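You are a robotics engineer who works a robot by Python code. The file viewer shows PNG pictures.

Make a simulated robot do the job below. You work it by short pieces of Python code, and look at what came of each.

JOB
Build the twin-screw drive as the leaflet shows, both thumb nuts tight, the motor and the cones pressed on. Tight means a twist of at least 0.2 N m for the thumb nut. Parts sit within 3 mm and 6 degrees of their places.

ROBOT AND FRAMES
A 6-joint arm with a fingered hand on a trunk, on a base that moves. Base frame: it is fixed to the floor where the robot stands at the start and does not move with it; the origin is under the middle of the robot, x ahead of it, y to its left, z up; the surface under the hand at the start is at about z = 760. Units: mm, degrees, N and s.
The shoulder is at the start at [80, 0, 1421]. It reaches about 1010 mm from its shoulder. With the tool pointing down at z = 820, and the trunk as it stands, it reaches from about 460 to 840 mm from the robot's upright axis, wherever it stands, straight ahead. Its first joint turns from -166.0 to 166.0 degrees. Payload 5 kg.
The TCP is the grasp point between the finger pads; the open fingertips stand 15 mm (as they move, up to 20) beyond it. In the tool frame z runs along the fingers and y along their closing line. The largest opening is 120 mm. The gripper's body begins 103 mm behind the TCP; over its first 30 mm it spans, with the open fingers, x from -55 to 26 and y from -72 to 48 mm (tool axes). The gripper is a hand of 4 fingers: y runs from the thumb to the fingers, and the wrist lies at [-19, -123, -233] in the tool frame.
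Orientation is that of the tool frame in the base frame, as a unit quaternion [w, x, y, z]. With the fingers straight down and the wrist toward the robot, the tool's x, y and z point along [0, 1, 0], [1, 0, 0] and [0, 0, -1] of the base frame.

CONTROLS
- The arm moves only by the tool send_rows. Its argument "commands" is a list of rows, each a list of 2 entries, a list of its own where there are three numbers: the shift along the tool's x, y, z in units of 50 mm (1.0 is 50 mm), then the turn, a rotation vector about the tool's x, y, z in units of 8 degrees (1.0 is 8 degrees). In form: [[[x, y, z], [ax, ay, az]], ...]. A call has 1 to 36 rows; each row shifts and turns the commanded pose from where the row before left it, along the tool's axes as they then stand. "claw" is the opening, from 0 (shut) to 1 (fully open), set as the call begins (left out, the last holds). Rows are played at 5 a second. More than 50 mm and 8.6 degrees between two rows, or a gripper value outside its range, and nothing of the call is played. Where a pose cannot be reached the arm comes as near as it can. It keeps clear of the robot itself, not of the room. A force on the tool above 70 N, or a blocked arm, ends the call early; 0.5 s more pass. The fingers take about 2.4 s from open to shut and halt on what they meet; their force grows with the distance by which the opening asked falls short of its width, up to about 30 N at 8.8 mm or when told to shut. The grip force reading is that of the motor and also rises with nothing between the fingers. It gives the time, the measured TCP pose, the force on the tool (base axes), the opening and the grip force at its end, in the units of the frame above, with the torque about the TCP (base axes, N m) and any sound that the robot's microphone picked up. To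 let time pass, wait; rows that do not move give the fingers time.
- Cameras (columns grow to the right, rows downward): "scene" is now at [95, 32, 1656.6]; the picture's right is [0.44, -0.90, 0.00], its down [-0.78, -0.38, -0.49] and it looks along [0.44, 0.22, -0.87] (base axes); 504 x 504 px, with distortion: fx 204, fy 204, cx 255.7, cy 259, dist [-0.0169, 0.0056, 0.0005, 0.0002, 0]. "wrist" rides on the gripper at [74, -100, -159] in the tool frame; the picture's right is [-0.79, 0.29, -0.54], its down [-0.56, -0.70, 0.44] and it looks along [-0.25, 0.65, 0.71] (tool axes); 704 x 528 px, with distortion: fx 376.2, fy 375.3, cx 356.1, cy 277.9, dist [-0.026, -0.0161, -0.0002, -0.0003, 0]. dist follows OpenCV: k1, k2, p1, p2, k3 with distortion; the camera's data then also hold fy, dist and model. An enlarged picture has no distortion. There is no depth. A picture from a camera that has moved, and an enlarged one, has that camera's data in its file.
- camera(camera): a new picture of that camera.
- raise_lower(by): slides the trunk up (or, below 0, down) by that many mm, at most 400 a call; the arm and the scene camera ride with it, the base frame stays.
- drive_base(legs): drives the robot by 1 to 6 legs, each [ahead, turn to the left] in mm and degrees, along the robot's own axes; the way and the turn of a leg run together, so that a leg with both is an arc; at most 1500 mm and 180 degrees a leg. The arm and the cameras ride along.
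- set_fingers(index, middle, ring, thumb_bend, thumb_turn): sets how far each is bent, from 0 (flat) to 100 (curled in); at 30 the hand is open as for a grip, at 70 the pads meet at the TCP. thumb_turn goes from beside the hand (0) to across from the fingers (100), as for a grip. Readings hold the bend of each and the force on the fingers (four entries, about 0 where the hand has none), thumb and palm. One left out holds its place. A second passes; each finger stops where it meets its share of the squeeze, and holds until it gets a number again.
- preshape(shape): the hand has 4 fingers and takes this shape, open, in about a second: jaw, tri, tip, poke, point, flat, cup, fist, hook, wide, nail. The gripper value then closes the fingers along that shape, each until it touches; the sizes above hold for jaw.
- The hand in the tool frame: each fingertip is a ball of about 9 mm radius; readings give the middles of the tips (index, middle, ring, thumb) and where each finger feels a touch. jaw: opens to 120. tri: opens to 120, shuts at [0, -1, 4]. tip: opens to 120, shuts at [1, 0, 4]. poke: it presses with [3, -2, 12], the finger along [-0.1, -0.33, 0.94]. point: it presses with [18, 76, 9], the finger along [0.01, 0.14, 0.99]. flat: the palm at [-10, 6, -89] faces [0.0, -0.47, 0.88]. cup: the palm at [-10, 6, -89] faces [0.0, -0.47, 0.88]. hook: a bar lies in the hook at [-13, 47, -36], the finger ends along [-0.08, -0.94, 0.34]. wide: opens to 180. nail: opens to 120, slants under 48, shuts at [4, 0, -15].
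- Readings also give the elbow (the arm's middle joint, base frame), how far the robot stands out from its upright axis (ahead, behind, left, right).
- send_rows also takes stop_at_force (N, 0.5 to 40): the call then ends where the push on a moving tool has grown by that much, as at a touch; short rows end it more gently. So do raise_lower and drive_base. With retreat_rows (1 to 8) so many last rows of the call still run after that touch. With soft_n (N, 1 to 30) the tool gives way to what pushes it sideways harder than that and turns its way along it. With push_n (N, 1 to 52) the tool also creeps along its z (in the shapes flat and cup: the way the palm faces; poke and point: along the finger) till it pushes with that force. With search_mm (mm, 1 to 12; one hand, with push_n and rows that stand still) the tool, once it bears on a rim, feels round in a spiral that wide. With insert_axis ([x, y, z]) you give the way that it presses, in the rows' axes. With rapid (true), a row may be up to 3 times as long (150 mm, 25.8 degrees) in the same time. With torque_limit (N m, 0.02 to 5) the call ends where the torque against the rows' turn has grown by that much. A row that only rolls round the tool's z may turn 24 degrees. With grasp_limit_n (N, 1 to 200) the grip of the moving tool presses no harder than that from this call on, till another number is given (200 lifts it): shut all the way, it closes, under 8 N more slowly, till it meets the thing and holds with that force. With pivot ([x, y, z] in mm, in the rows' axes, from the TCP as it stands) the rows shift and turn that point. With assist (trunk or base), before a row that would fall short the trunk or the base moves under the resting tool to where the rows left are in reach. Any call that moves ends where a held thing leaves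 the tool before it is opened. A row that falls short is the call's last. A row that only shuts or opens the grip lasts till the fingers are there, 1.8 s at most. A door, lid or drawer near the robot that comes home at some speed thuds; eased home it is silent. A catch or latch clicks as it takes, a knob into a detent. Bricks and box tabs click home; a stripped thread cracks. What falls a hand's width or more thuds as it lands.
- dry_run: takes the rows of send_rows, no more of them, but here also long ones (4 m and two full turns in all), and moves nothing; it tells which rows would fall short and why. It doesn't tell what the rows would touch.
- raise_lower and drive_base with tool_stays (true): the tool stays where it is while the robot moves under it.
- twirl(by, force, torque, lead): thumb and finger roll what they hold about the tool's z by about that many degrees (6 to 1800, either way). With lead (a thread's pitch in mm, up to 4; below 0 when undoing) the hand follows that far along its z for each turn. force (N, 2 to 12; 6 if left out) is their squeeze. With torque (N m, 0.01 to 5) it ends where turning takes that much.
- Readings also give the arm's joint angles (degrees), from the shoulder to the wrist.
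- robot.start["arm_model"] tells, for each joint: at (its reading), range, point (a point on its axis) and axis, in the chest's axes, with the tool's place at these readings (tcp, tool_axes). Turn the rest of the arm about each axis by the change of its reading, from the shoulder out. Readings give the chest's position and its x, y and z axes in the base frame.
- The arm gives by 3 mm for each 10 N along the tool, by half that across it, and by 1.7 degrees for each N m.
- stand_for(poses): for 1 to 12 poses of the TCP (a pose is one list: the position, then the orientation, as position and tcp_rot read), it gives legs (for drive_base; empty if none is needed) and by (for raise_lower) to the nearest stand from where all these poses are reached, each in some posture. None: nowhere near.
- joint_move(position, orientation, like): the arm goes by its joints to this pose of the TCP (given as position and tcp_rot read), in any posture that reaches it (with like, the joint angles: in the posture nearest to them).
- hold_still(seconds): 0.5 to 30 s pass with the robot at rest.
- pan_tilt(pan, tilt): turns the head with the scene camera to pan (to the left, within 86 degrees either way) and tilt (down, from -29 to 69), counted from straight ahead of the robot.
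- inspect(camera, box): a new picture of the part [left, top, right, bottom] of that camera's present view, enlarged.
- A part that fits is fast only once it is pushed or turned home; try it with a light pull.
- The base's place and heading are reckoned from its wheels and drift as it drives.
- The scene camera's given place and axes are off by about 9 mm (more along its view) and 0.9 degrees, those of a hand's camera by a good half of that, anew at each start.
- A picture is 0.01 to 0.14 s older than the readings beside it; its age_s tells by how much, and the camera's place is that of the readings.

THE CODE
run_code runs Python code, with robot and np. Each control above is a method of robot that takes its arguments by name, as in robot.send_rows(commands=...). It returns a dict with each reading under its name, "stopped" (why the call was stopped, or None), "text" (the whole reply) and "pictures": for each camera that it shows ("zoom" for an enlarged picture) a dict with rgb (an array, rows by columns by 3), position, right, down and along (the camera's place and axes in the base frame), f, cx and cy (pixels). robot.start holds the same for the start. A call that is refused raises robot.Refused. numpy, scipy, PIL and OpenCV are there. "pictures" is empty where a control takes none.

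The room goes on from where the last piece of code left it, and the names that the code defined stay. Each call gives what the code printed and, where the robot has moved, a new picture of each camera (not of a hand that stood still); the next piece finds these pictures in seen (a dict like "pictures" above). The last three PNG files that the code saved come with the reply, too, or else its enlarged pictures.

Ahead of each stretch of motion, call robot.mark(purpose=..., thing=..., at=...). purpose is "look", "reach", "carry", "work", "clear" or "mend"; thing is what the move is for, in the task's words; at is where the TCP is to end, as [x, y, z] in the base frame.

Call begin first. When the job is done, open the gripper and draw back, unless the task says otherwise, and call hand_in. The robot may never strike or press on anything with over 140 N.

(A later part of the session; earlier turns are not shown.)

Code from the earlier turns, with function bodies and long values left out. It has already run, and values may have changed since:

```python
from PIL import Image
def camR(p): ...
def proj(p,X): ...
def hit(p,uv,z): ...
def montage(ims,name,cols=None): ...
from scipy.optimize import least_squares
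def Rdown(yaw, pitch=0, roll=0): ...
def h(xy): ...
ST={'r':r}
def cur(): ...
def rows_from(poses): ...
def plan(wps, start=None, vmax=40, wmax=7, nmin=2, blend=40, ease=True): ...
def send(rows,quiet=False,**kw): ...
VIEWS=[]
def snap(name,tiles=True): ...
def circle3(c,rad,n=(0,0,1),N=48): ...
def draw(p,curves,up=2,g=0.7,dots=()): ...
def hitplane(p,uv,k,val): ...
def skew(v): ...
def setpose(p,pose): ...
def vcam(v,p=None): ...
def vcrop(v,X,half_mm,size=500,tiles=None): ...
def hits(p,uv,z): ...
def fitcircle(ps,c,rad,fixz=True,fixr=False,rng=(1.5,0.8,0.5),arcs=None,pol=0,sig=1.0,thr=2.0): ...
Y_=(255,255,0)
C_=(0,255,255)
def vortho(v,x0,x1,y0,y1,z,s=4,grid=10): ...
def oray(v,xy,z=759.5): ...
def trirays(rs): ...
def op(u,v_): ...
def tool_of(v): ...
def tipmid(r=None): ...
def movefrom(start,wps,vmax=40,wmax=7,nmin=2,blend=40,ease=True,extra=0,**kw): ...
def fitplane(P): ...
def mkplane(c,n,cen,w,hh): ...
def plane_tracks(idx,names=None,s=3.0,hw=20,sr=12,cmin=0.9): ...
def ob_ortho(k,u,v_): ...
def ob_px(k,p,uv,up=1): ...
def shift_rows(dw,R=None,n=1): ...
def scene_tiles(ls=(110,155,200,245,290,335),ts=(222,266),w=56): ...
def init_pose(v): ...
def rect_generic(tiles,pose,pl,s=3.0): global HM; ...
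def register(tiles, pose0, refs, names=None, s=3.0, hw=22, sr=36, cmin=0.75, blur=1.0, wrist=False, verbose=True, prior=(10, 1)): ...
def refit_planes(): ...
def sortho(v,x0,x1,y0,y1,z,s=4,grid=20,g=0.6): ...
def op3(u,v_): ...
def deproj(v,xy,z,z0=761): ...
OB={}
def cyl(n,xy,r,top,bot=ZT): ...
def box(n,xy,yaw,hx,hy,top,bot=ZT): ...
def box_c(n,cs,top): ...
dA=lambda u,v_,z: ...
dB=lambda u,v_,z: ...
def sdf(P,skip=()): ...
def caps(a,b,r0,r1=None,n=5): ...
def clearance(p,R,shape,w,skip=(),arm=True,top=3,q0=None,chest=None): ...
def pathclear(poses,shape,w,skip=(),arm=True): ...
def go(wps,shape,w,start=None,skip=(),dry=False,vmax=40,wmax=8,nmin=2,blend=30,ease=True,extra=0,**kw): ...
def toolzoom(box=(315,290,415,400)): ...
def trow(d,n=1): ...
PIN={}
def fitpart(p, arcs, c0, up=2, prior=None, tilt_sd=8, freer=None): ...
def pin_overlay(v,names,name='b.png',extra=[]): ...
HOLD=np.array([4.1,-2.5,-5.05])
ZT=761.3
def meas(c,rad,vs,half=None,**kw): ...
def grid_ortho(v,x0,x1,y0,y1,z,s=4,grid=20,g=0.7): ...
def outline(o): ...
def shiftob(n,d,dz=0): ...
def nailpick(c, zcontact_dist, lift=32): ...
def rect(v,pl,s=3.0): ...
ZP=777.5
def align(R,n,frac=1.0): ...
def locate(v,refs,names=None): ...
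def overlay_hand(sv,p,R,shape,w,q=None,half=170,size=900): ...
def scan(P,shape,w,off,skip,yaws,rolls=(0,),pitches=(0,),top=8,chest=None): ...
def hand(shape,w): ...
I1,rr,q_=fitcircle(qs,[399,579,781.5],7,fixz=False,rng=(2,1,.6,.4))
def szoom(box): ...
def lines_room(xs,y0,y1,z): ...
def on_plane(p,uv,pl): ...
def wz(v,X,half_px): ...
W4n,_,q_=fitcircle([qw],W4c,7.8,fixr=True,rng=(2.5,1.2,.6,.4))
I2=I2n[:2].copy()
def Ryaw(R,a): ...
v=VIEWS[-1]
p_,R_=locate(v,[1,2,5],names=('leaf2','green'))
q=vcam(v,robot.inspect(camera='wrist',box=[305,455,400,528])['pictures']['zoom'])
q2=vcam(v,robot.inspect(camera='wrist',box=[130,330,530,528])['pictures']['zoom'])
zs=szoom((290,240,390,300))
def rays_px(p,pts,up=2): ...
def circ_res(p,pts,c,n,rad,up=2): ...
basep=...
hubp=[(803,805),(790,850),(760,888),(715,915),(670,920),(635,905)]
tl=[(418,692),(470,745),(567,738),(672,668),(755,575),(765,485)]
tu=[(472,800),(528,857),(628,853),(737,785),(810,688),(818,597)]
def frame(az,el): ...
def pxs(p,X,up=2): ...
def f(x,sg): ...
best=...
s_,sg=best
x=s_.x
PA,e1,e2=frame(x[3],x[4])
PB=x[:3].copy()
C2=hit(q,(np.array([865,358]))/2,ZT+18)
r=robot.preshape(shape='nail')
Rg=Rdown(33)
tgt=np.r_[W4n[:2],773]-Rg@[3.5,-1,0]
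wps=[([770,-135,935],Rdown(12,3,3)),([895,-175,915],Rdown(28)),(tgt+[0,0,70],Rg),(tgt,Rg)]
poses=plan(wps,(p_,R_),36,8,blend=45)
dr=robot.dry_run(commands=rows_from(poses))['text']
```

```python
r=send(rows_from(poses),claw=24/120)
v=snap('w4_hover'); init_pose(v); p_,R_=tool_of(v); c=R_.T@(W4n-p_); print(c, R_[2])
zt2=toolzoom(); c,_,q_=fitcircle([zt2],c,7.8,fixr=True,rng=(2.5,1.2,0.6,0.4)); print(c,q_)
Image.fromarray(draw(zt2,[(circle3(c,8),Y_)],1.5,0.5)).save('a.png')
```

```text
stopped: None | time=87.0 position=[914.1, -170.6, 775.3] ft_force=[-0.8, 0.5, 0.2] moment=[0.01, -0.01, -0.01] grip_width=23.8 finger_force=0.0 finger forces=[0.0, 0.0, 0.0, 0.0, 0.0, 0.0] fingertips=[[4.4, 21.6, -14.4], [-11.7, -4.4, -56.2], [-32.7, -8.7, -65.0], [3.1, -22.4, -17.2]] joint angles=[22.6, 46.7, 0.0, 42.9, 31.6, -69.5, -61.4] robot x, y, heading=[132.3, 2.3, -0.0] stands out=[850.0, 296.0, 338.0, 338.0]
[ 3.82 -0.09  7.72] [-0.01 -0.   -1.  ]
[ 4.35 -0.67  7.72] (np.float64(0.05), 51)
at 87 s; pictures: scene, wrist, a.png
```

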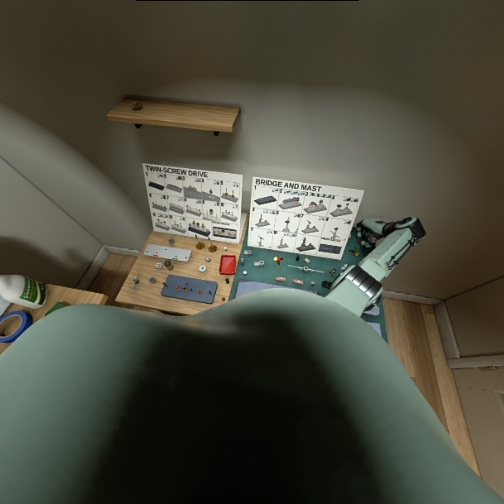

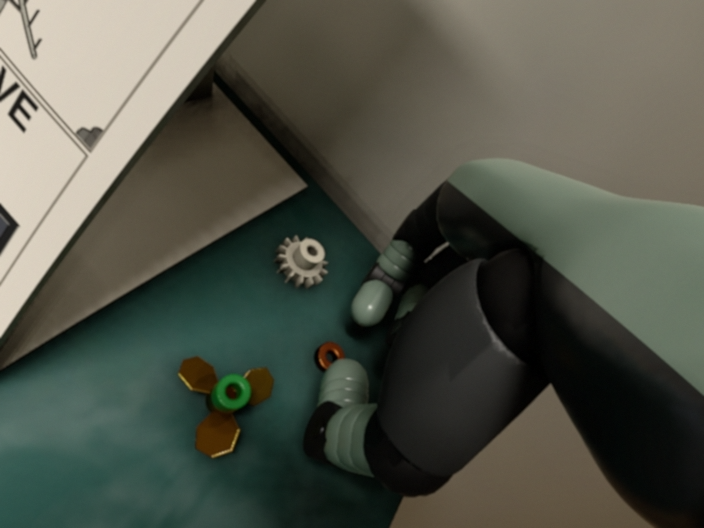

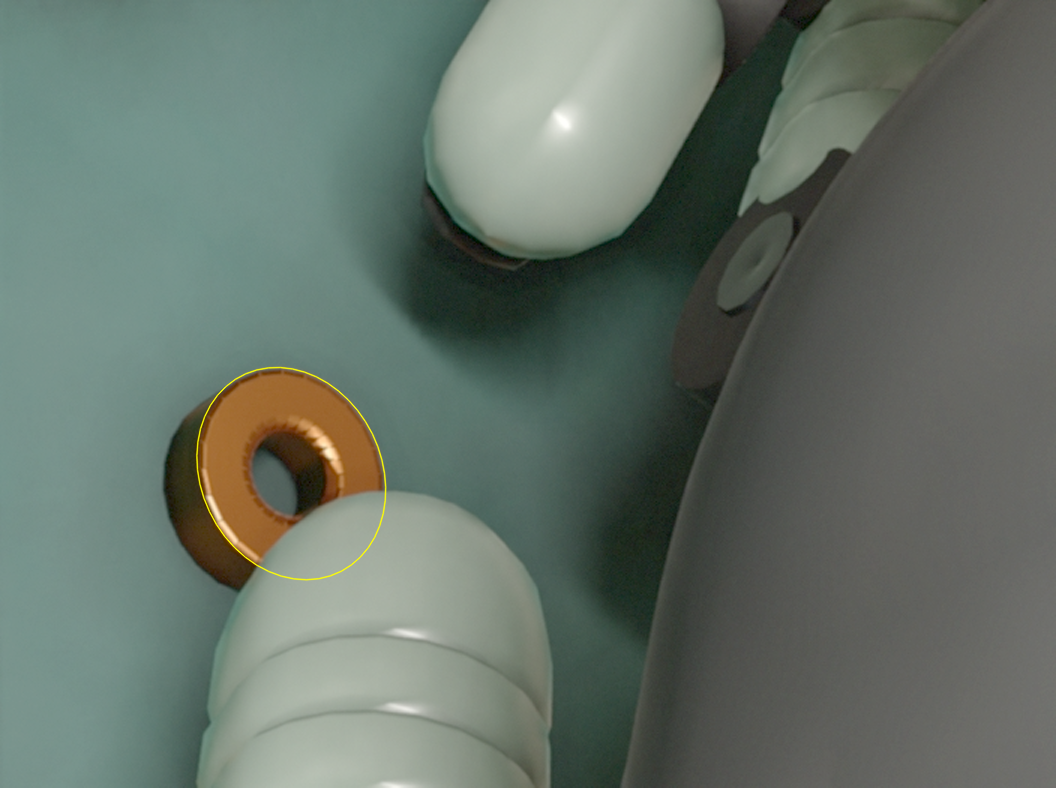

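```python
r=nailpick(c,c[2]+6+6.0)
robot.mark(purpose='carry',thing='fourth washer to the right idler pin',at=[369,379,773])
r=send(trow([0,0,-32],4))
za0=toolzoom((325,318,385,378))
p0,R0=cur(); del OB['w4']
Rg=Rdown(22); tgt=PIN['idlR']+[0,0,12]-Rg@HOLD
wps=[(p0+[-5,0,55],R0),([790,-155,850],Rdown(22)),([690,-50,850],Rdown(12)),([520,230,850],Rdown(18)),(tgt+[12,-12,35],Rg),(tgt,Rg)]
poses=plan(wps,None,40,8,blend=40); pathclear(poses,'nail',12)
Image.fromarray(draw(za0,[],1.5,0.5)).save('a.png')
```

```text
stopped: None | time=88.5 position=[915.1, -170.3, 755.8] ft_force=[-0.2, -0.6, -0.2] moment=[0.01, -0.05, 0.0] grip_width=23.8 finger_force=0.2 finger forces=[0.0, 0.0, 0.1, 0.0, 0.0, 0.0] fingertips=[[4.4, 21.6, -14.4], [-11.7, -4.4, -56.2], [-32.7, -8.7, -65.0], [3.1, -22.4, -17.2]] joint angles=[22.5, 47.6, 0.0, 37.8, 32.4, -65.8, -63.7] robot x, y, heading=[132.3, 2.3, -0.0] stands out=[851.0, 296.0, 338.0, 338.0]
stopped: None | time=89.6 position=[914.1, -168.7, 753.4] ft_force=[-1.7, 0.3, 3.4] moment=[0.02, -0.04, 0.02] grip_width=24.6 finger_force=0.0 finger forces=[3.7, 0.0, 0.0, 0.0, 0.0, 0.0] fingertips=[[3.7, 20.0, -15.1], [-11.7, -4.4, -56.2], [-32.7, -8.7, -65.0], [3.1, -22.4, -17.2]] joint angles=[22.5, 48.0, 0.0, 36.5, 32.8, -65.1, -64.2] robot x, y, heading=[132.3, 2.3, -0.0] stands out=[851.0, 296.0, 338.0, 338.0]
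stopped: None | time=91.8 position=[913.9, -168.9, 753.1] ft_force=[-0.3, 0.9, 3.1] moment=[0.05, 0.03, 0.02] grip_width=12.0 finger_force=5.5 finger forces=[4.4, 0.1, 0.0, 0.1, 4.1, 0.0] fingertips=[[5.5, 12.8, -16.1], [-11.6, -2.9, -66.8], [-33.4, -5.7, -76.0], [2.7, -16.0, -17.6]] joint angles=[22.5, 47.9, 0.0, 36.7, 32.7, -65.2, -64.1] robot x, y, heading=[132.3, 2.3, -0.0] stands out=[851.0, 296.0, 338.0, 338.0]
stopped: None | time=93.0 position=[912.9, -170.4, 783.6] ft_force=[-0.1, 0.3, 0.8] moment=[0.0, 0.04, -0.01] grip_width=11.1 finger_force=5.1 finger forces=[2.5, 0.0, 0.0, 0.0, 2.5, 0.0] fingertips=[[6.2, 12.9, -15.2], [-11.6, -2.9, -66.8], [-33.4, -5.7, -76.0], [3.1, -15.7, -17.3]] joint angles=[22.5, 46.3, 0.0, 45.1, 31.2, -70.9, -60.2] robot x, y, heading=[132.3, 2.3, -0.0] stands out=[850.0, 296.0, 338.0, 338.0]
rows 24 worst (('idlR', 16.2, 15), array([370., 379., 807.])) ikerr 0.0 q5 min -103.0 q3 max 139.0 max dq 13.0
at 93 s; pictures: scene, wrist, a.png
```

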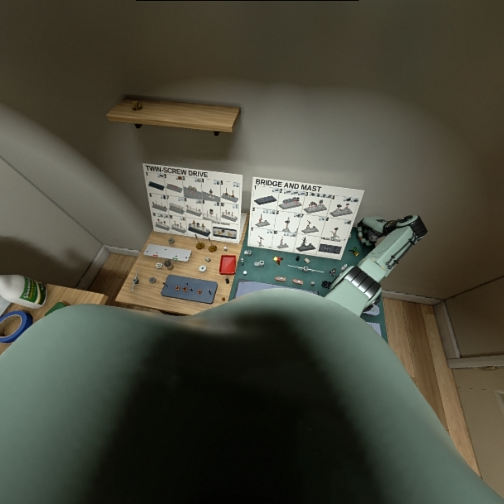

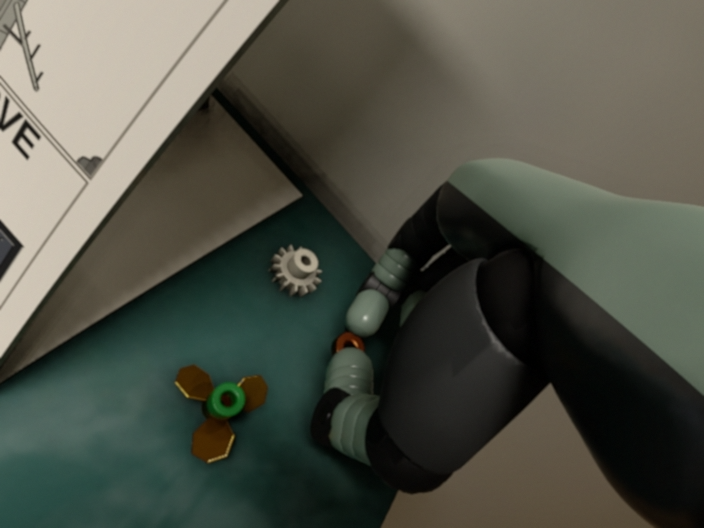

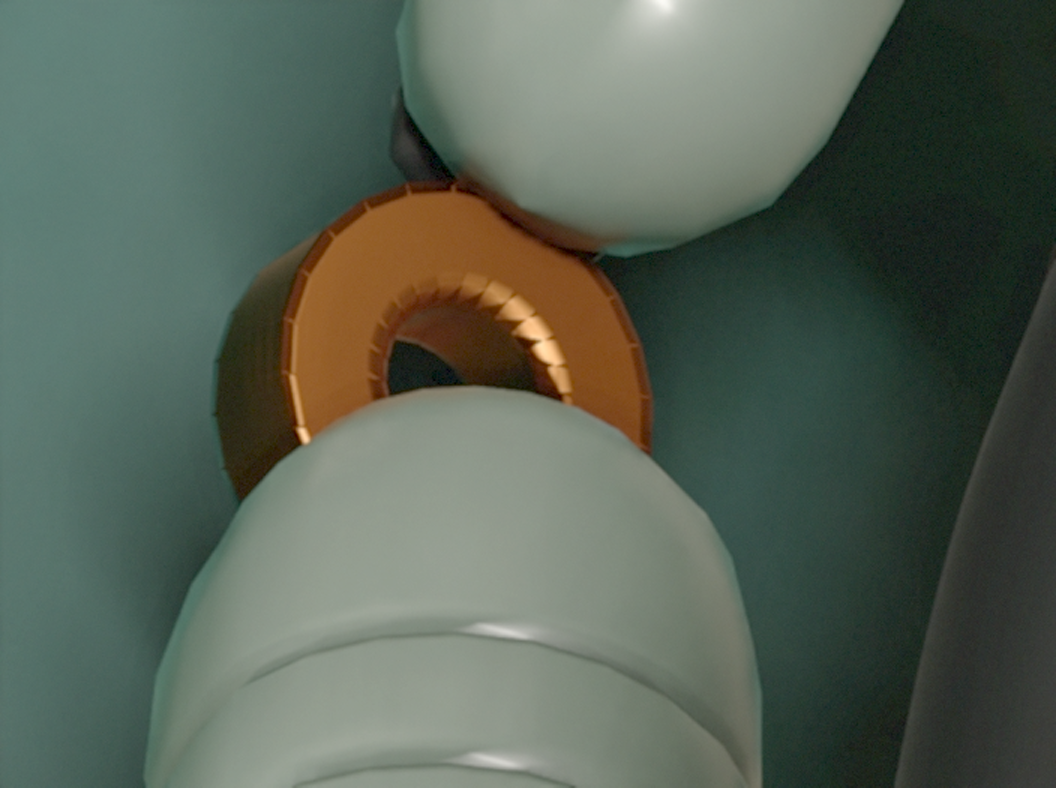

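```python
r=send(rows_from(poses))
if not r['stopped']:
    v=snap('w4_over'); p_,R_=locate(v,[6,7,9,13]); pin=R_.T@(PIN['idlR']-p_); print(p_,'pin in tool',pin)
    pin_overlay(v,PIN)
za=toolzoom((325,318,385,378)); Image.fromarray(draw(za,[],2,0.6)).save('a.png')
```

```text
stopped: None | time=98.2 position=[370.3, 379.8, 808.9] ft_force=[-0.6, 0.3, -0.9] moment=[0.0, -0.02, 0.0] grip_width=9.1 finger_force=4.9 finger forces=[2.8, 0.0, 0.0, 0.1, 2.8, 0.1] fingertips=[[5.9, 12.3, -15.3], [-11.6, -2.9, -66.8], [-33.4, -5.7, -76.0], [2.6, -15.5, -16.5]] joint angles=[-80.0, -4.0, 0.0, 126.5, -31.1, -99.0, 46.5] robot x, y, heading=[132.3, 2.3, -0.0] stands out=[303.0, 296.0, 422.0, 338.0]
reg n 82 inl 80 med 0.03 [ 0.45 -0.9   0.87  0.15  0.04  0.12]
[370.45 378.75 809.64] pin in tool [ 4.91 -2.67  9.51]
at 98 s; pictures: scene, wrist, b.png, a.png
```

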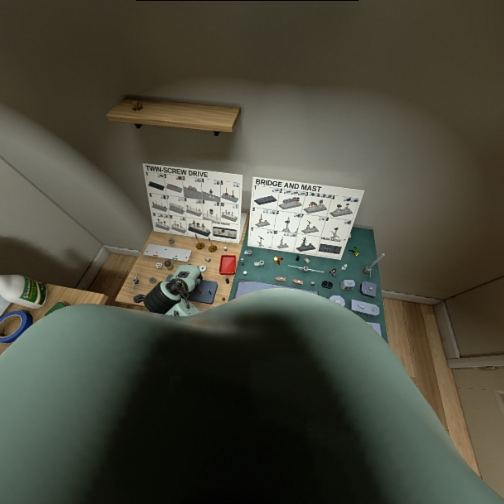

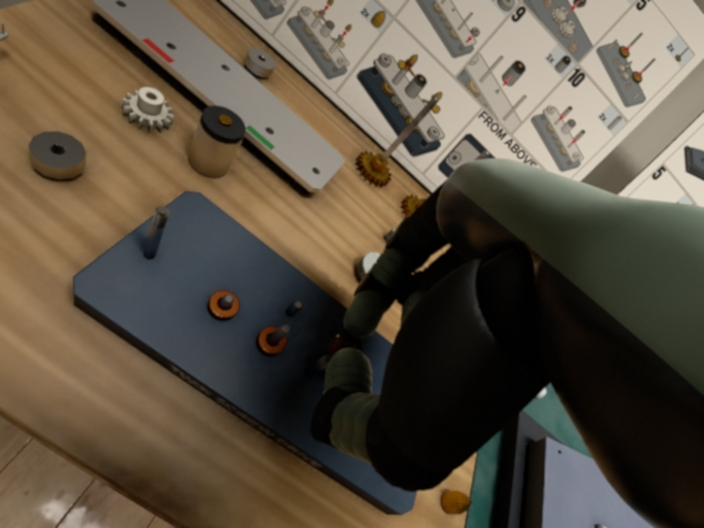

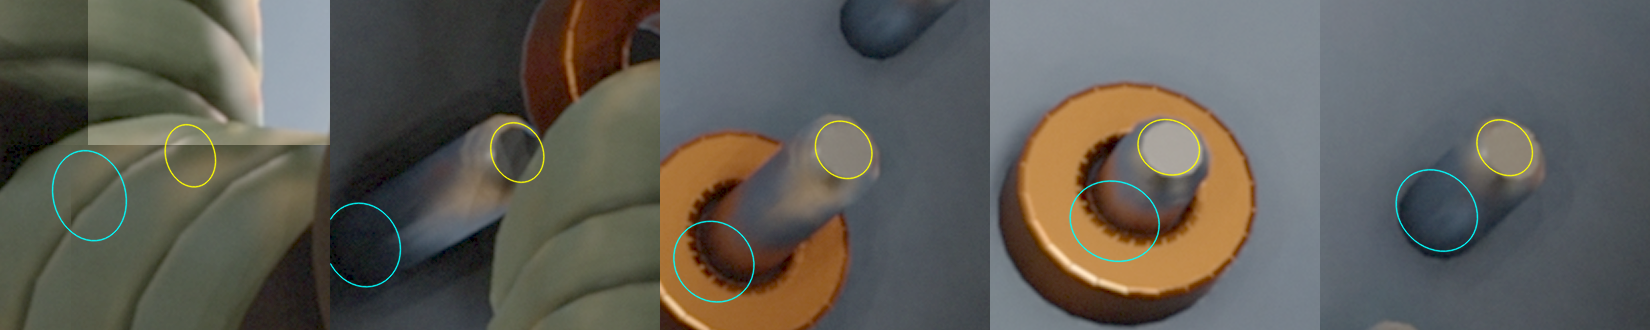

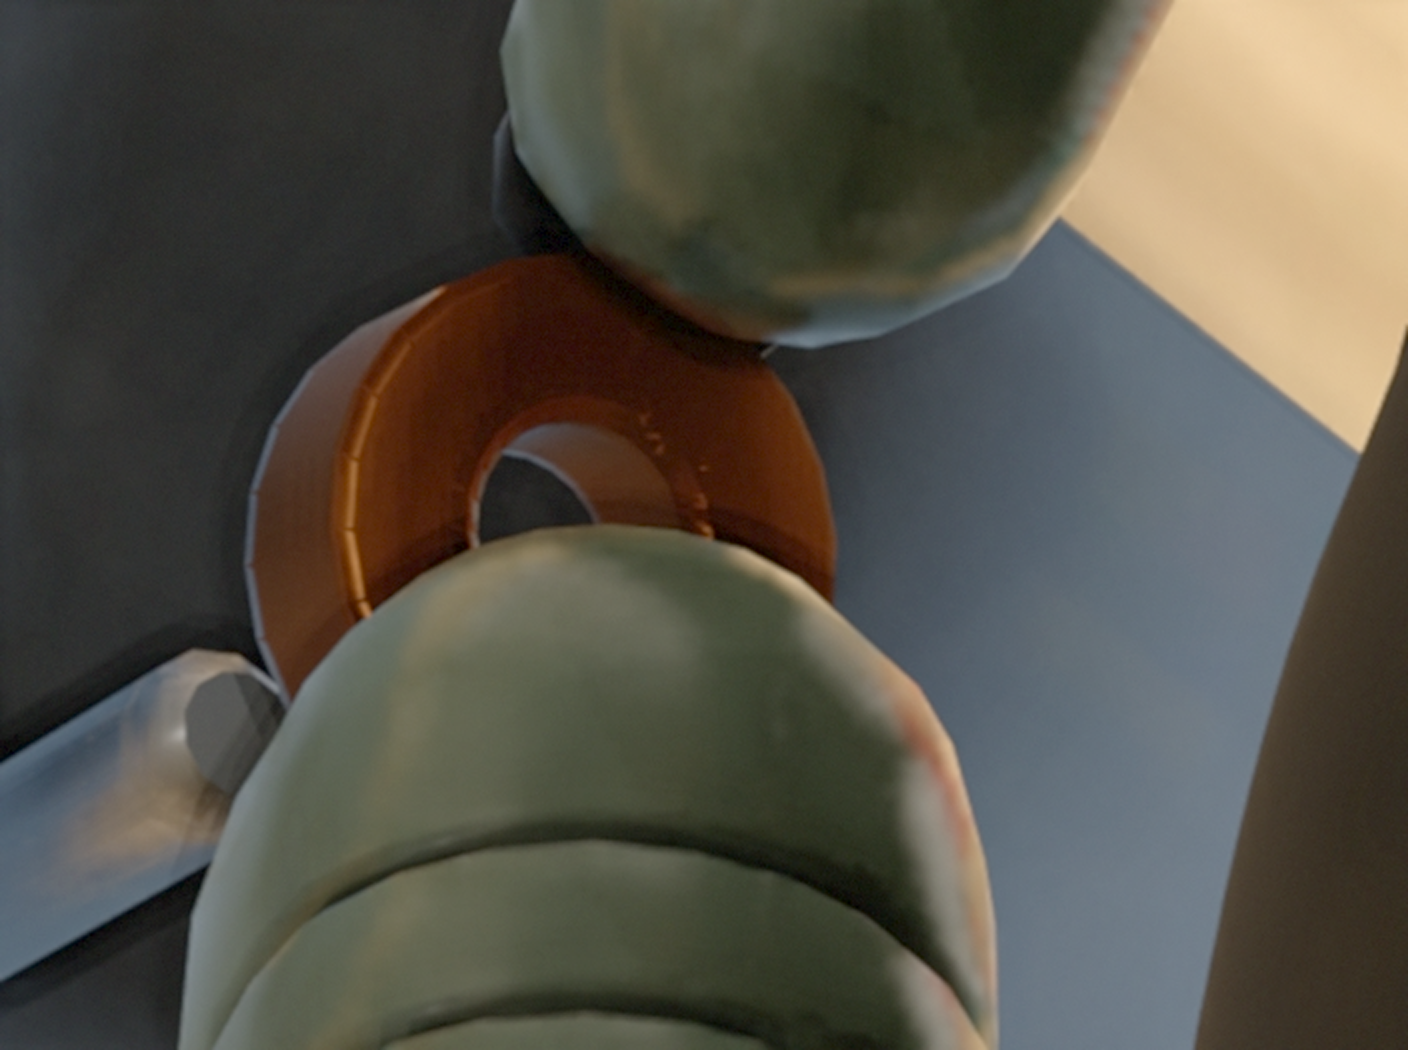

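```python
arcs=[([(770,365),(797,407),(822,465),(836,535),(833,595),(442,287),(395,330),(358,388),(338,455),(335,530),(347,590),(360,620),(510,260)],8,0.4),
      ([(355,330),(308,372),(274,425),(251,492),(246,565),(257,635),(285,700)],8,5.6),
      ([(505,451),(540,458),(575,485),(596,522)],3.3,5.3)]
c,n=fitpart(za,arcs,[4.2,-2.8,-11],prior=[(2,-11.1,0.4)],freer=[.03,.03,.1]); print(c,n,'bottom',c+6*n)
pv=hitplane(za,(np.array([240,734])+.5)/2-.5,2,pin[2]); print('pin seen',pv,pin)
hold=c+4.5*n; d=(pin+pv)/2-hold; up=R_.T@np.array([0,0,-1.]); print(d,up)
dz=(p_+R_@(c+6*n))[2]-ZP-1.0; lat=d-up*(d@up); print(dz,lat)
r=send(trow(lat+up*9,2)+trow(up*(dz-9),7),stop_at_force=3.5)
pS=(p_+R_@(lat+up*dz),R_)
za=toolzoom((315,290,415,378)); Image.fromarray(draw(za,[],1.5,0.5)).save('a.png')
```

```text
fit [  4.9   -3.24 -11.41   0.07   7.32  -0.02   0.03   0.07] sd [0.13 0.22 0.34 0.57 0.62] rms 0.78
[  4.9   -3.24 -11.41] [0.   0.13 0.99] bottom [ 4.91 -2.48 -5.46]
pin seen [ 4.72 -2.76  9.51] [ 4.91 -2.67  9.51]
[-0.09 -0.05 16.47] [-0. -0.  1.]
36.61145346513399 [-0.03  0.01 -0.  ]
stopped: stopped in row 6: the force on the tool changed by as much as was asked; the commanded pose now lies on the row's line, as far along as the tool got | time=99.8 position=[369.9, 379.6, 793.7] ft_force=[-0.9, -0.8, 1.1] moment=[0.01, 0.0, 0.04] grip_width=9.0 finger_force=5.5 finger forces=[3.6, 0.0, 0.0, 0.0, 4.6, 0.1] fingertips=[[5.0, 12.1, -15.4], [-11.6, -2.9, -66.8], [-33.4, -5.7, -76.0], [2.9, -16.2, -16.6]] joint angles=[-79.9, -5.1, 0.0, 124.7, -30.7, -96.4, 48.0] robot x, y, heading=[132.3, 2.3, -0.0] stands out=[304.0, 296.0, 422.0, 338.0]
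at 100 s; pictures: scene, wrist, a.png
```

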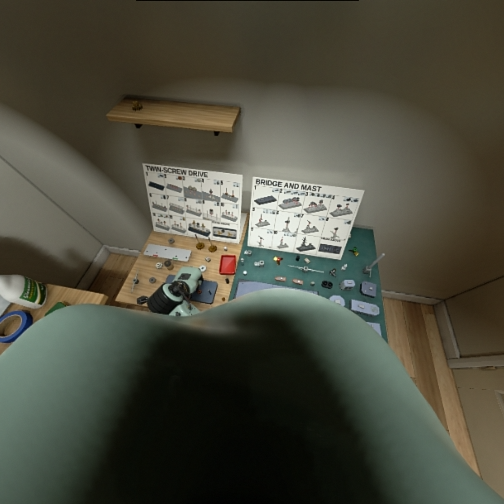

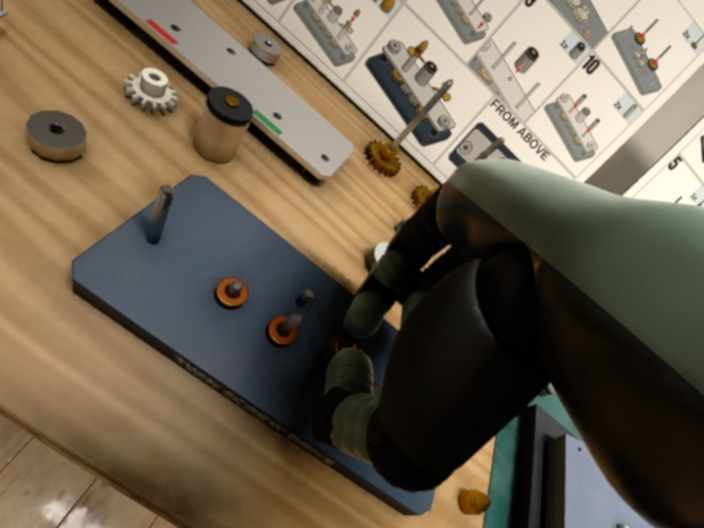

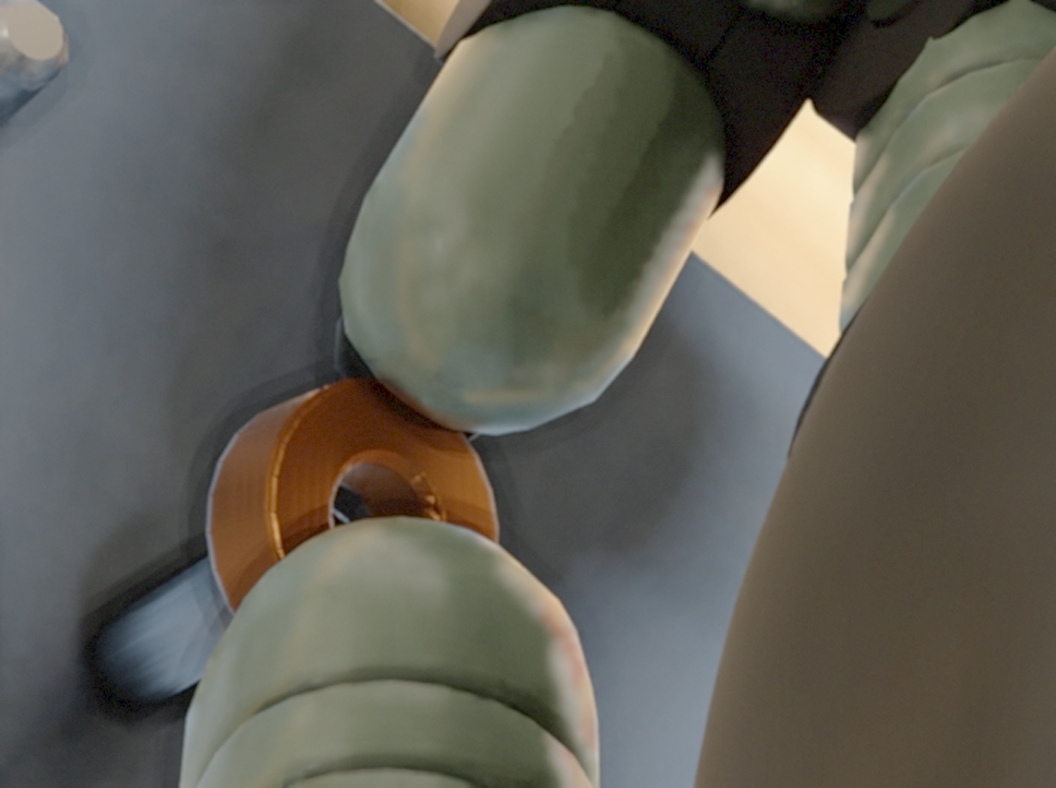

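```python
v=snap('w4_touch'); p_,R_=locate(v,[6,7,9,13,len(VIEWS)-2]); pin=R_.T@(PIN['idlR']-p_); print(p_,'pin in tool',pin)
za=toolzoom((325,318,385,378)); Image.fromarray(draw(za,[(circle3(pin,2,R_[2]),C_),(circle3(c+.4*n,8,n),Y_),(circle3(c+5.3*n,3.3,n),Y_)],2,0.5)).save('a.png')
```

```text
reg n 125 inl 120 med 0.03 [ 0.45 -0.85  0.01  0.09  0.01  0.09]
[370.77 378.63 793.98] pin in tool [ 5.22 -2.86 -6.13]
at 100 s; pictures: a.png
```

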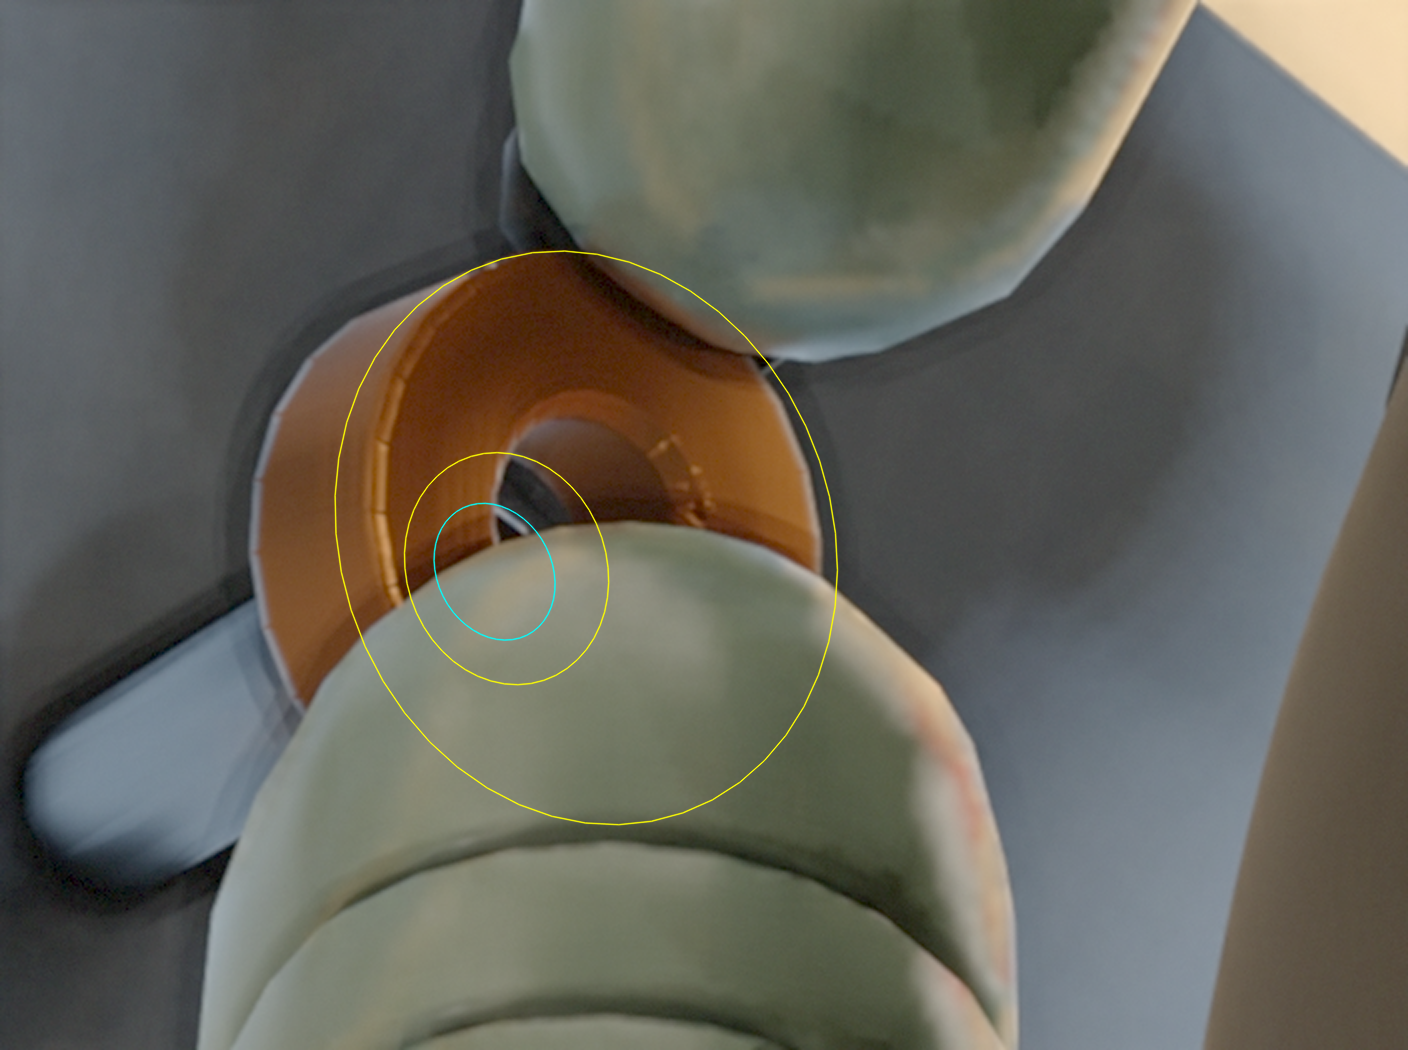

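```python
arcs=[([(748,358),(778,400),(805,465),(820,535),(821,570),(420,322),(390,375),(374,440),(370,512),(378,575),(390,605),(495,264)],8,0.4),
      ([(358,318),(312,358),(277,410),(255,478),(252,552),(265,630),(298,700)],8,5.6),
      ([(515,458),(538,475),(558,500),(568,522)],3.3,5.3)]
c,n=fitpart(za,arcs,[4.2,-2.8,-11],prior=[(2,-11.6,0.3)],freer=[.03,.03,.1],tilt_sd=20); print(c,n,'bottom',c+6*n,'mid',c+3*n)
```

```text
fit [  4.8   -3.3  -11.91   7.81   2.51  -0.01   0.04  -0.05] sd [0.11 0.18 0.28 0.48 0.51] rms 0.89
[  4.8   -3.3  -11.91] [0.14 0.04 0.99] bottom [ 5.61 -3.04 -5.97] mid [ 5.21 -3.17 -8.94]
at 100 s; pictures: none, as the robot has not moved
```

```python
up=R_.T@np.array([0,0,-1.]); dz=(p_+R_@np.array([5,-3,-5.5]))[2]-ZP-1.0; print(dz)
r=send(trow(np.array([0.6,0.1,0]),1)+trow(up*3,2)+trow(up*(dz-3),5),stop_at_force=4.5)
pS=(p_+R_@(np.array([0.6,0.1,0])+up*dz),R_)
za=toolzoom((315,290,415,378)); Image.fromarray(draw(za,[],1.5,0.5)).save('a.png')
```

```text
21.0050866616167
stopped: None | time=101.7 position=[370.7, 380.4, 773.9] ft_force=[-1.6, -1.1, -0.5] moment=[0.0, -0.01, 0.0] grip_width=9.3 finger_force=3.0 finger forces=[1.6, 0.0, 0.0, 0.0, 3.2, 0.0] fingertips=[[5.0, 12.1, -15.4], [-10.6, -3.8, -64.4], [-33.3, -6.8, -73.4], [2.9, -16.2, -16.6]] joint angles=[-79.9, -6.1, 0.0, 122.1, -30.5, -93.3, 49.8] robot x, y, heading=[132.3, 2.3, -0.0] stands out=[303.0, 296.0, 422.0, 338.0]
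at 102 s; pictures: scene, wrist, a.png
```

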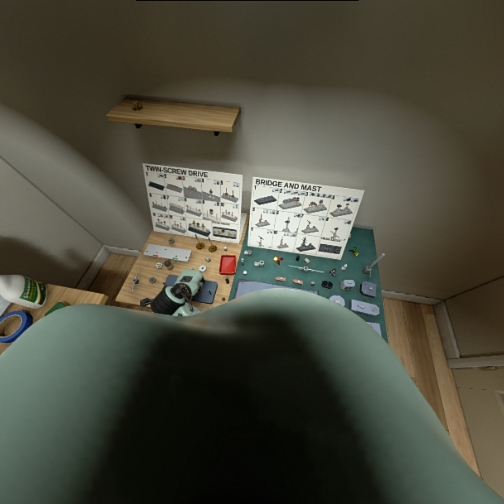

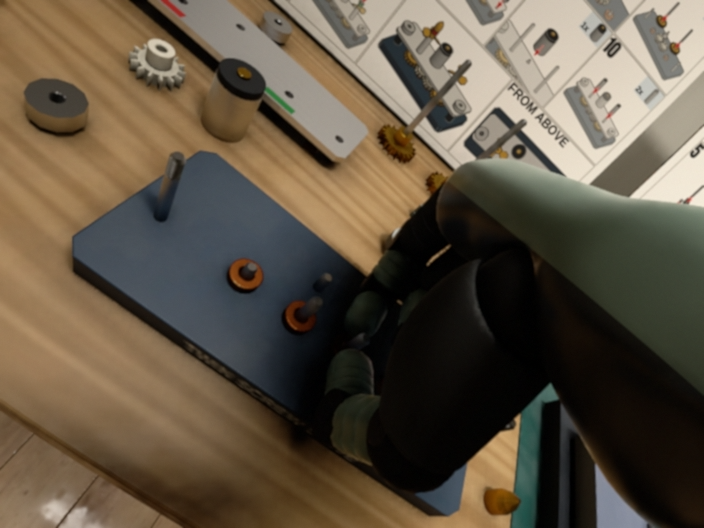

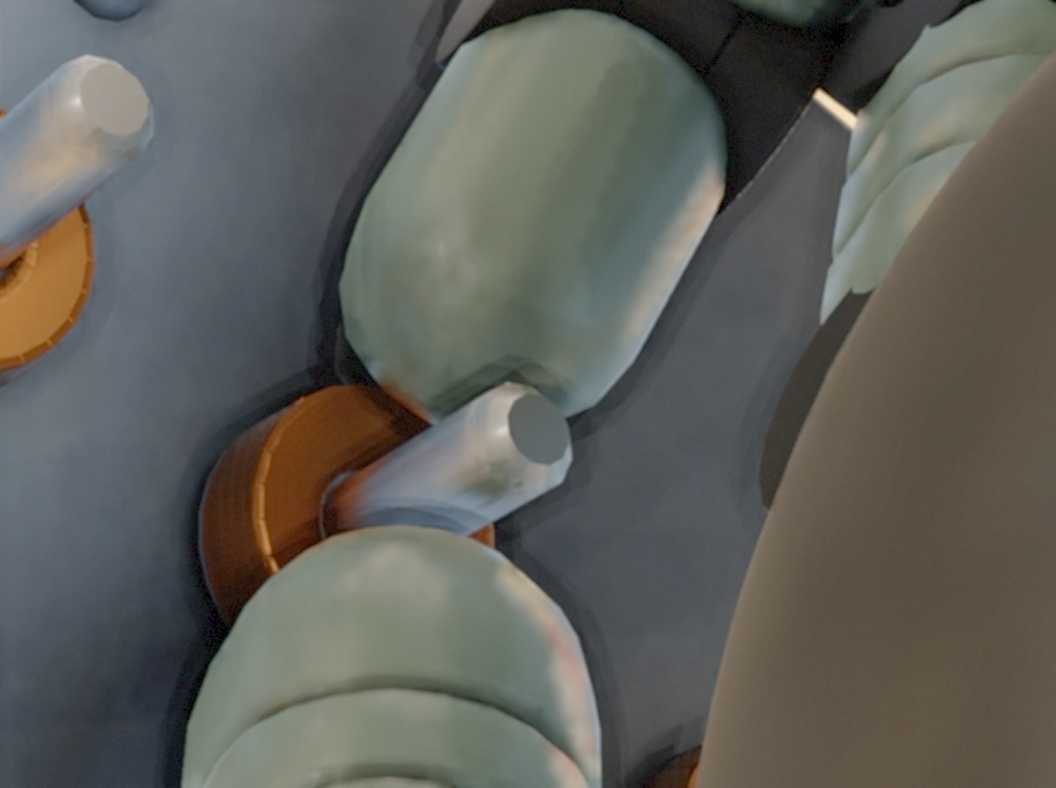

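```python
cyl('w4',PIN['idlR'],8,783.6)
qq=vcrop(VIEWS[17],np.r_[I2,779.5],25,400); print(VIEWS[17]['name'])
k4=[k for k,x in enumerate(VIEWS) if x['name']=='w4_hover'][0]
qq=vcrop(VIEWS[k4],np.r_[I2,779.5],25,400); print(I2,fitcircle([qq],np.r_[I2,779.4],7.5,fixr=True,rng=(2,1,.5)))
for sh,off in (('nail',[3.6,-1,-16]),('tip',[0.4,-.5,4.3])):
    print(sh,'idler1'); scan(np.r_[I1[:2],ZT+15.5],sh,20,off,('idler1','idler1h'),range(0,131,10),top=4)
    print(sh,'idler2'); scan(np.r_[I2,ZT+15.5],sh,20,off,('idler2','idler2h'),range(-20,61,5),(0,5,10),(0,),top=4)
    for n_ in ('idlL','idlR'):
        print(sh,n_); scan(np.r_[PIN[n_][:2],ZP+21.5],sh,22,off,(n_,'base','w2' if n_=='idlL' else 'w4'),range(10,80,10),top=3)
```

```text
w4_hover
[ 926.76 -111.91] (array([ 925.98, -112.34,  779.4 ]), 7.5, (np.float64(0.07), 82))
nail idler1
yaw,pitch,roll (70, 0, 0) [('motor', 4.1, 18), ('top', 7.1, 6), ('base', 15.9, 19)] q=[-70.  17.  92.   0. -72.  -0.] err=0
yaw,pitch,roll (60, 0, 0) [('top', 2.8, 5), ('motor', 8.1, 49), ('base', 19.3, 19)] q=[-72.  16.  92.  -8. -72.  12.] err=0
yaw,pitch,roll (50, 0, 0) [('top', -0.6, 5), ('motor', 2.3, 49), ('nut2', 19.6, 19)] q=[-75.  17.  92. -15. -75.  24.] err=0
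yaw,pitch,roll (40, 0, 0) [('top', -2.8, 5), ('motor', -2.2, 49), ('nut2', 13.9, 19)] q=[-77.  18.  90. -22. -78.  36.] err=0
nail idler2
yaw,pitch,roll (-5, 0, 10) [('wall', 12.3, 9), ('leaf0', 14.8, 80), ('mast0', 19.9, 96)] q=[ 15.  36.  59.  16. -61. -11.] err=0
yaw,pitch,roll (0, 0, 10) [('wall', 10.6, 9), ('mast0', 15.8, 96), ('leaf0', 19.4, 64)] q=[ 16.  37.  57.  20. -61. -17.] err=0
yaw,pitch,roll (0, 0, 5) [('wall', 10.0, 9), ('leaf0', 11.0, 64), ('propGb', 22.9, 19)] q=[ 15.  36.  59.  14. -61. -16.] err=0
yaw,pitch,roll (5, 0, 10) [('wall', 9.4, 9), ('mast0', 13.7, 96), ('mast', 17.4, 96)] q=[ 17.  39.  54.  24. -62. -24.] err=0
nail idlL
yaw,pitch,roll (60, 0, 0) [('idlR', 6.6, 15), ('pinion pin', 8.0, 0), ('w4', 9.9, 15)] q=[-70.  -7. 124.  -6. -81.   9.] err=0
yaw,pitch,roll (50, 0, 0) [('pinion pin', 5.2, 0), ('idlR', 10.2, 15), ('w4', 12.2, 15)] q=[-74.  -6. 124. -14. -83.  21.] err=0
yaw,pitch,roll (40, 0, 0) [('pinion pin', 2.9, 0), ('idlR', 13.7, 15), ('w4', 14.8, 15)] q=[-77.  -5. 123. -22. -87.  33.] err=0
nail idlR
yaw,pitch,roll (10, 0, 0) [('w2', 19.7, 15), ('idlL', 19.8, 15), ('pinion pin', 20.6, 0)] q=[ -83.   -3.  120.  -36. -103.   60.] err=0
yaw,pitch,roll (20, 0, 0) [('pinion pin', 17.2, 0), ('w2', 20.9, 0), ('idlL', 22.1, 0)] q=[-81.  -5. 123. -32. -97.  51.] err=0
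yaw,pitch,roll (30, 0, 0) [('pinion pin', 13.7, 1), ('w2', 18.2, 0), ('idlL', 19.0, 0)] q=[-78.  -7. 125. -27. -91.  41.] err=0
tip idler1
yaw,pitch,roll (50, 0, 0) [('top', 10.6, 2), ('motor', 14.9, 18), ('nut2', 29.7, 17)] q=[-75.  18.  94. -15. -78.  24.] err=0
yaw,pitch,roll (60, 0, 0) [('motor', 9.5, 19), ('top', 12.9, 2), ('nut2', 33.1, 17)] q=[-73.  17.  95.  -8. -76.  12.] err=0
yaw,pitch,roll (40, 0, 0) [('top', 8.8, 2), ('motor', 17.5, 49), ('nut2', 26.9, 17)] q=[-77.  19.  92. -22. -81.  35.] err=0
yaw,pitch,roll (0, 0, 0) [('top', 7.8, 2), ('motor', 14.0, 37), ('nut2', 25.8, 17)] q=[-83.  28.  77. -37. -98.  75.] err=0
tip idler2
yaw,pitch,roll (0, 0, 10) [('leaf0', 17.3, 64), ('wall', 18.7, 44), ('mast0', 34.9, 96)] q=[ 16.  37.  60.  20. -65. -16.] err=0
yaw,pitch,roll (5, 0, 10) [('wall', 15.2, 44), ('leaf0', 21.4, 64), ('mast0', 33.0, 96)] q=[ 17.  39.  57.  23. -65. -23.] err=0
yaw,pitch,roll (-5, 0, 10) [('leaf0', 13.2, 64), ('wall', 21.1, 60), ('propGb', 36.3, 18)] q=[ 15.  36.  63.  16. -64. -10.] err=0
yaw,pitch,roll (10, 0, 10) [('wall', 12.1, 44), ('leaf0', 25.5, 64), ('mast0', 32.6, 96)] q=[ 18.  41.  54.  26. -66. -29.] err=0
tip idlL
yaw,pitch,roll (60, 0, 0) [('idlR', 6.7, 15), ('pinion pin', 8.7, 0), ('w4', 10.2, 15)] q=[-70.  -6. 127.  -6. -85.   9.] err=0
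yaw,pitch,roll (50, 0, 0) [('pinion pin', 6.0, 0), ('idlR', 10.3, 15), ('w4', 12.5, 15)] q=[-74.  -5. 126. -14. -87.  21.] err=0
yaw,pitch,roll (40, 0, 0) [('pinion pin', 3.9, 0), ('idlR', 13.7, 15), ('w4', 15.0, 15)] q=[-78.  -4. 125. -22. -91.  32.] err=0
tip idlR
yaw,pitch,roll (10, 0, 0) [('idlL', 19.4, 15), ('w2', 19.5, 15), ('pinion pin', 20.9, 0)] q=[ -83.   -1.  122.  -37. -106.   58.] err=0
yaw,pitch,roll (20, 0, 0) [('pinion pin', 17.6, 0), ('w2', 21.1, 0), ('idlL', 21.7, 0)] q=[ -82.   -3.  125.  -32. -100.   50.] err=0
yaw,pitch,roll (30, 0, 0) [('pinion pin', 14.6, 0), ('w2', 18.6, 0), ('idlL', 18.7, 0)] q=[-79.  -6. 127. -27. -94.  40.] err=0
at 102 s; pictures: none, as the robot has not moved
```

```python
import os
print(sorted(os.listdir('.'))[-60:])
w=robot.camera(camera='wrist')['pictures']['wrist']; s=robot.camera(camera='scene')['pictures']['scene']
montage([w['rgb'],s['rgb']],'a.png')
print([ (i,v['name']) for i,v in enumerate(VIEWS)])
print(pS)
```

```text
['.link', '.mark', '.new', '.shown', 'a.png', 'b.png', 'c.png', 'now.json', 'pics', 'printed.txt']
[(0, 'v1'), (1, 'v2'), (2, 'w1_above'), (3, 'w1_low'), (4, 'w1_search'), (5, 'w1_low2'), (6, 'w1_over'), (7, 'w1_near'), (8, 'w2_hover'), (9, 'w2_over'), (10, 'w2_touch'), (11, 'w3_hover'), (12, 'w3_over'), (13, 'plate3'), (14, 'corner1'), (15, 'pinion_hover'), (16, 'dropped'), (17, 'w4_hover'), (18, 'w4_over'), (19, 'w4_touch')]
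(array([370.63, 379.23, 772.98]), array([[-0.38,  0.93,  0.  ],
       [ 0.93,  0.38,  0.01],
       [ 0.01,  0.  , -1.  ]]))
at 102 s; pictures: a.png
```

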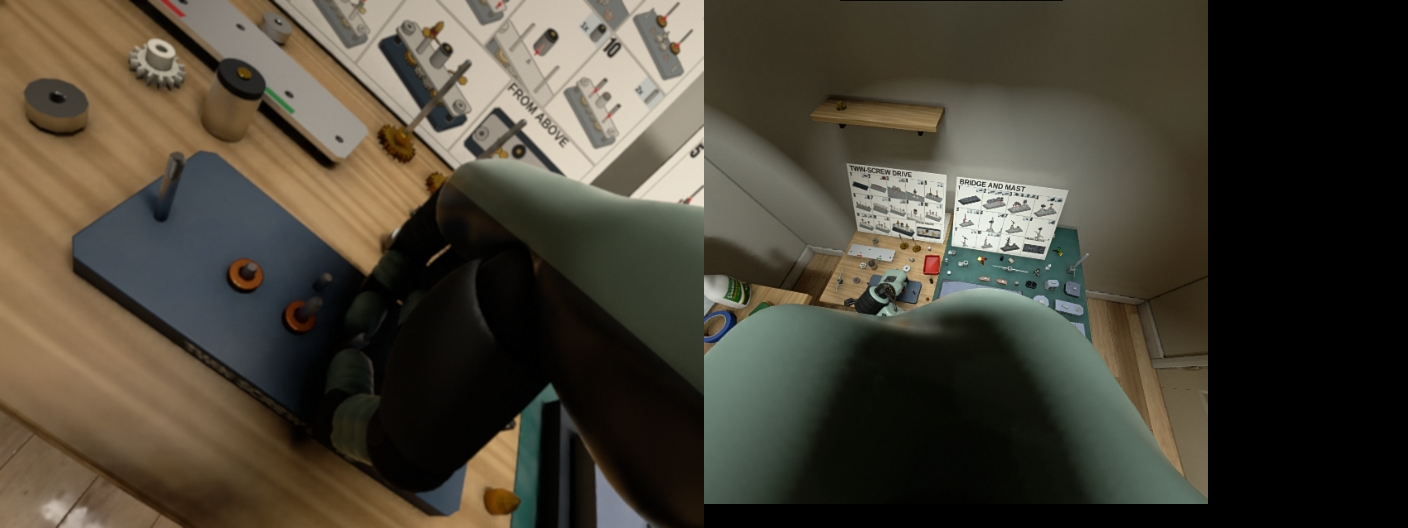

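```python
z=robot.inspect(camera='scene',box=[138,158,248,248])['pictures']['zoom']
im=Image.fromarray(z['rgb']); print(im.size); im.resize((im.width*2,im.height*2),Image.LANCZOS).save('a.png')
z=robot.inspect(camera='wrist',box=[300,0,704,200])['pictures']['zoom']
im=Image.fromarray(z['rgb']); print(im.size); im.resize((im.width*2,im.height*2),Image.LANCZOS).save('b.png')
```

```text
(504, 504)
(704, 525)
at 102 s; pictures: a.png, b.png
```

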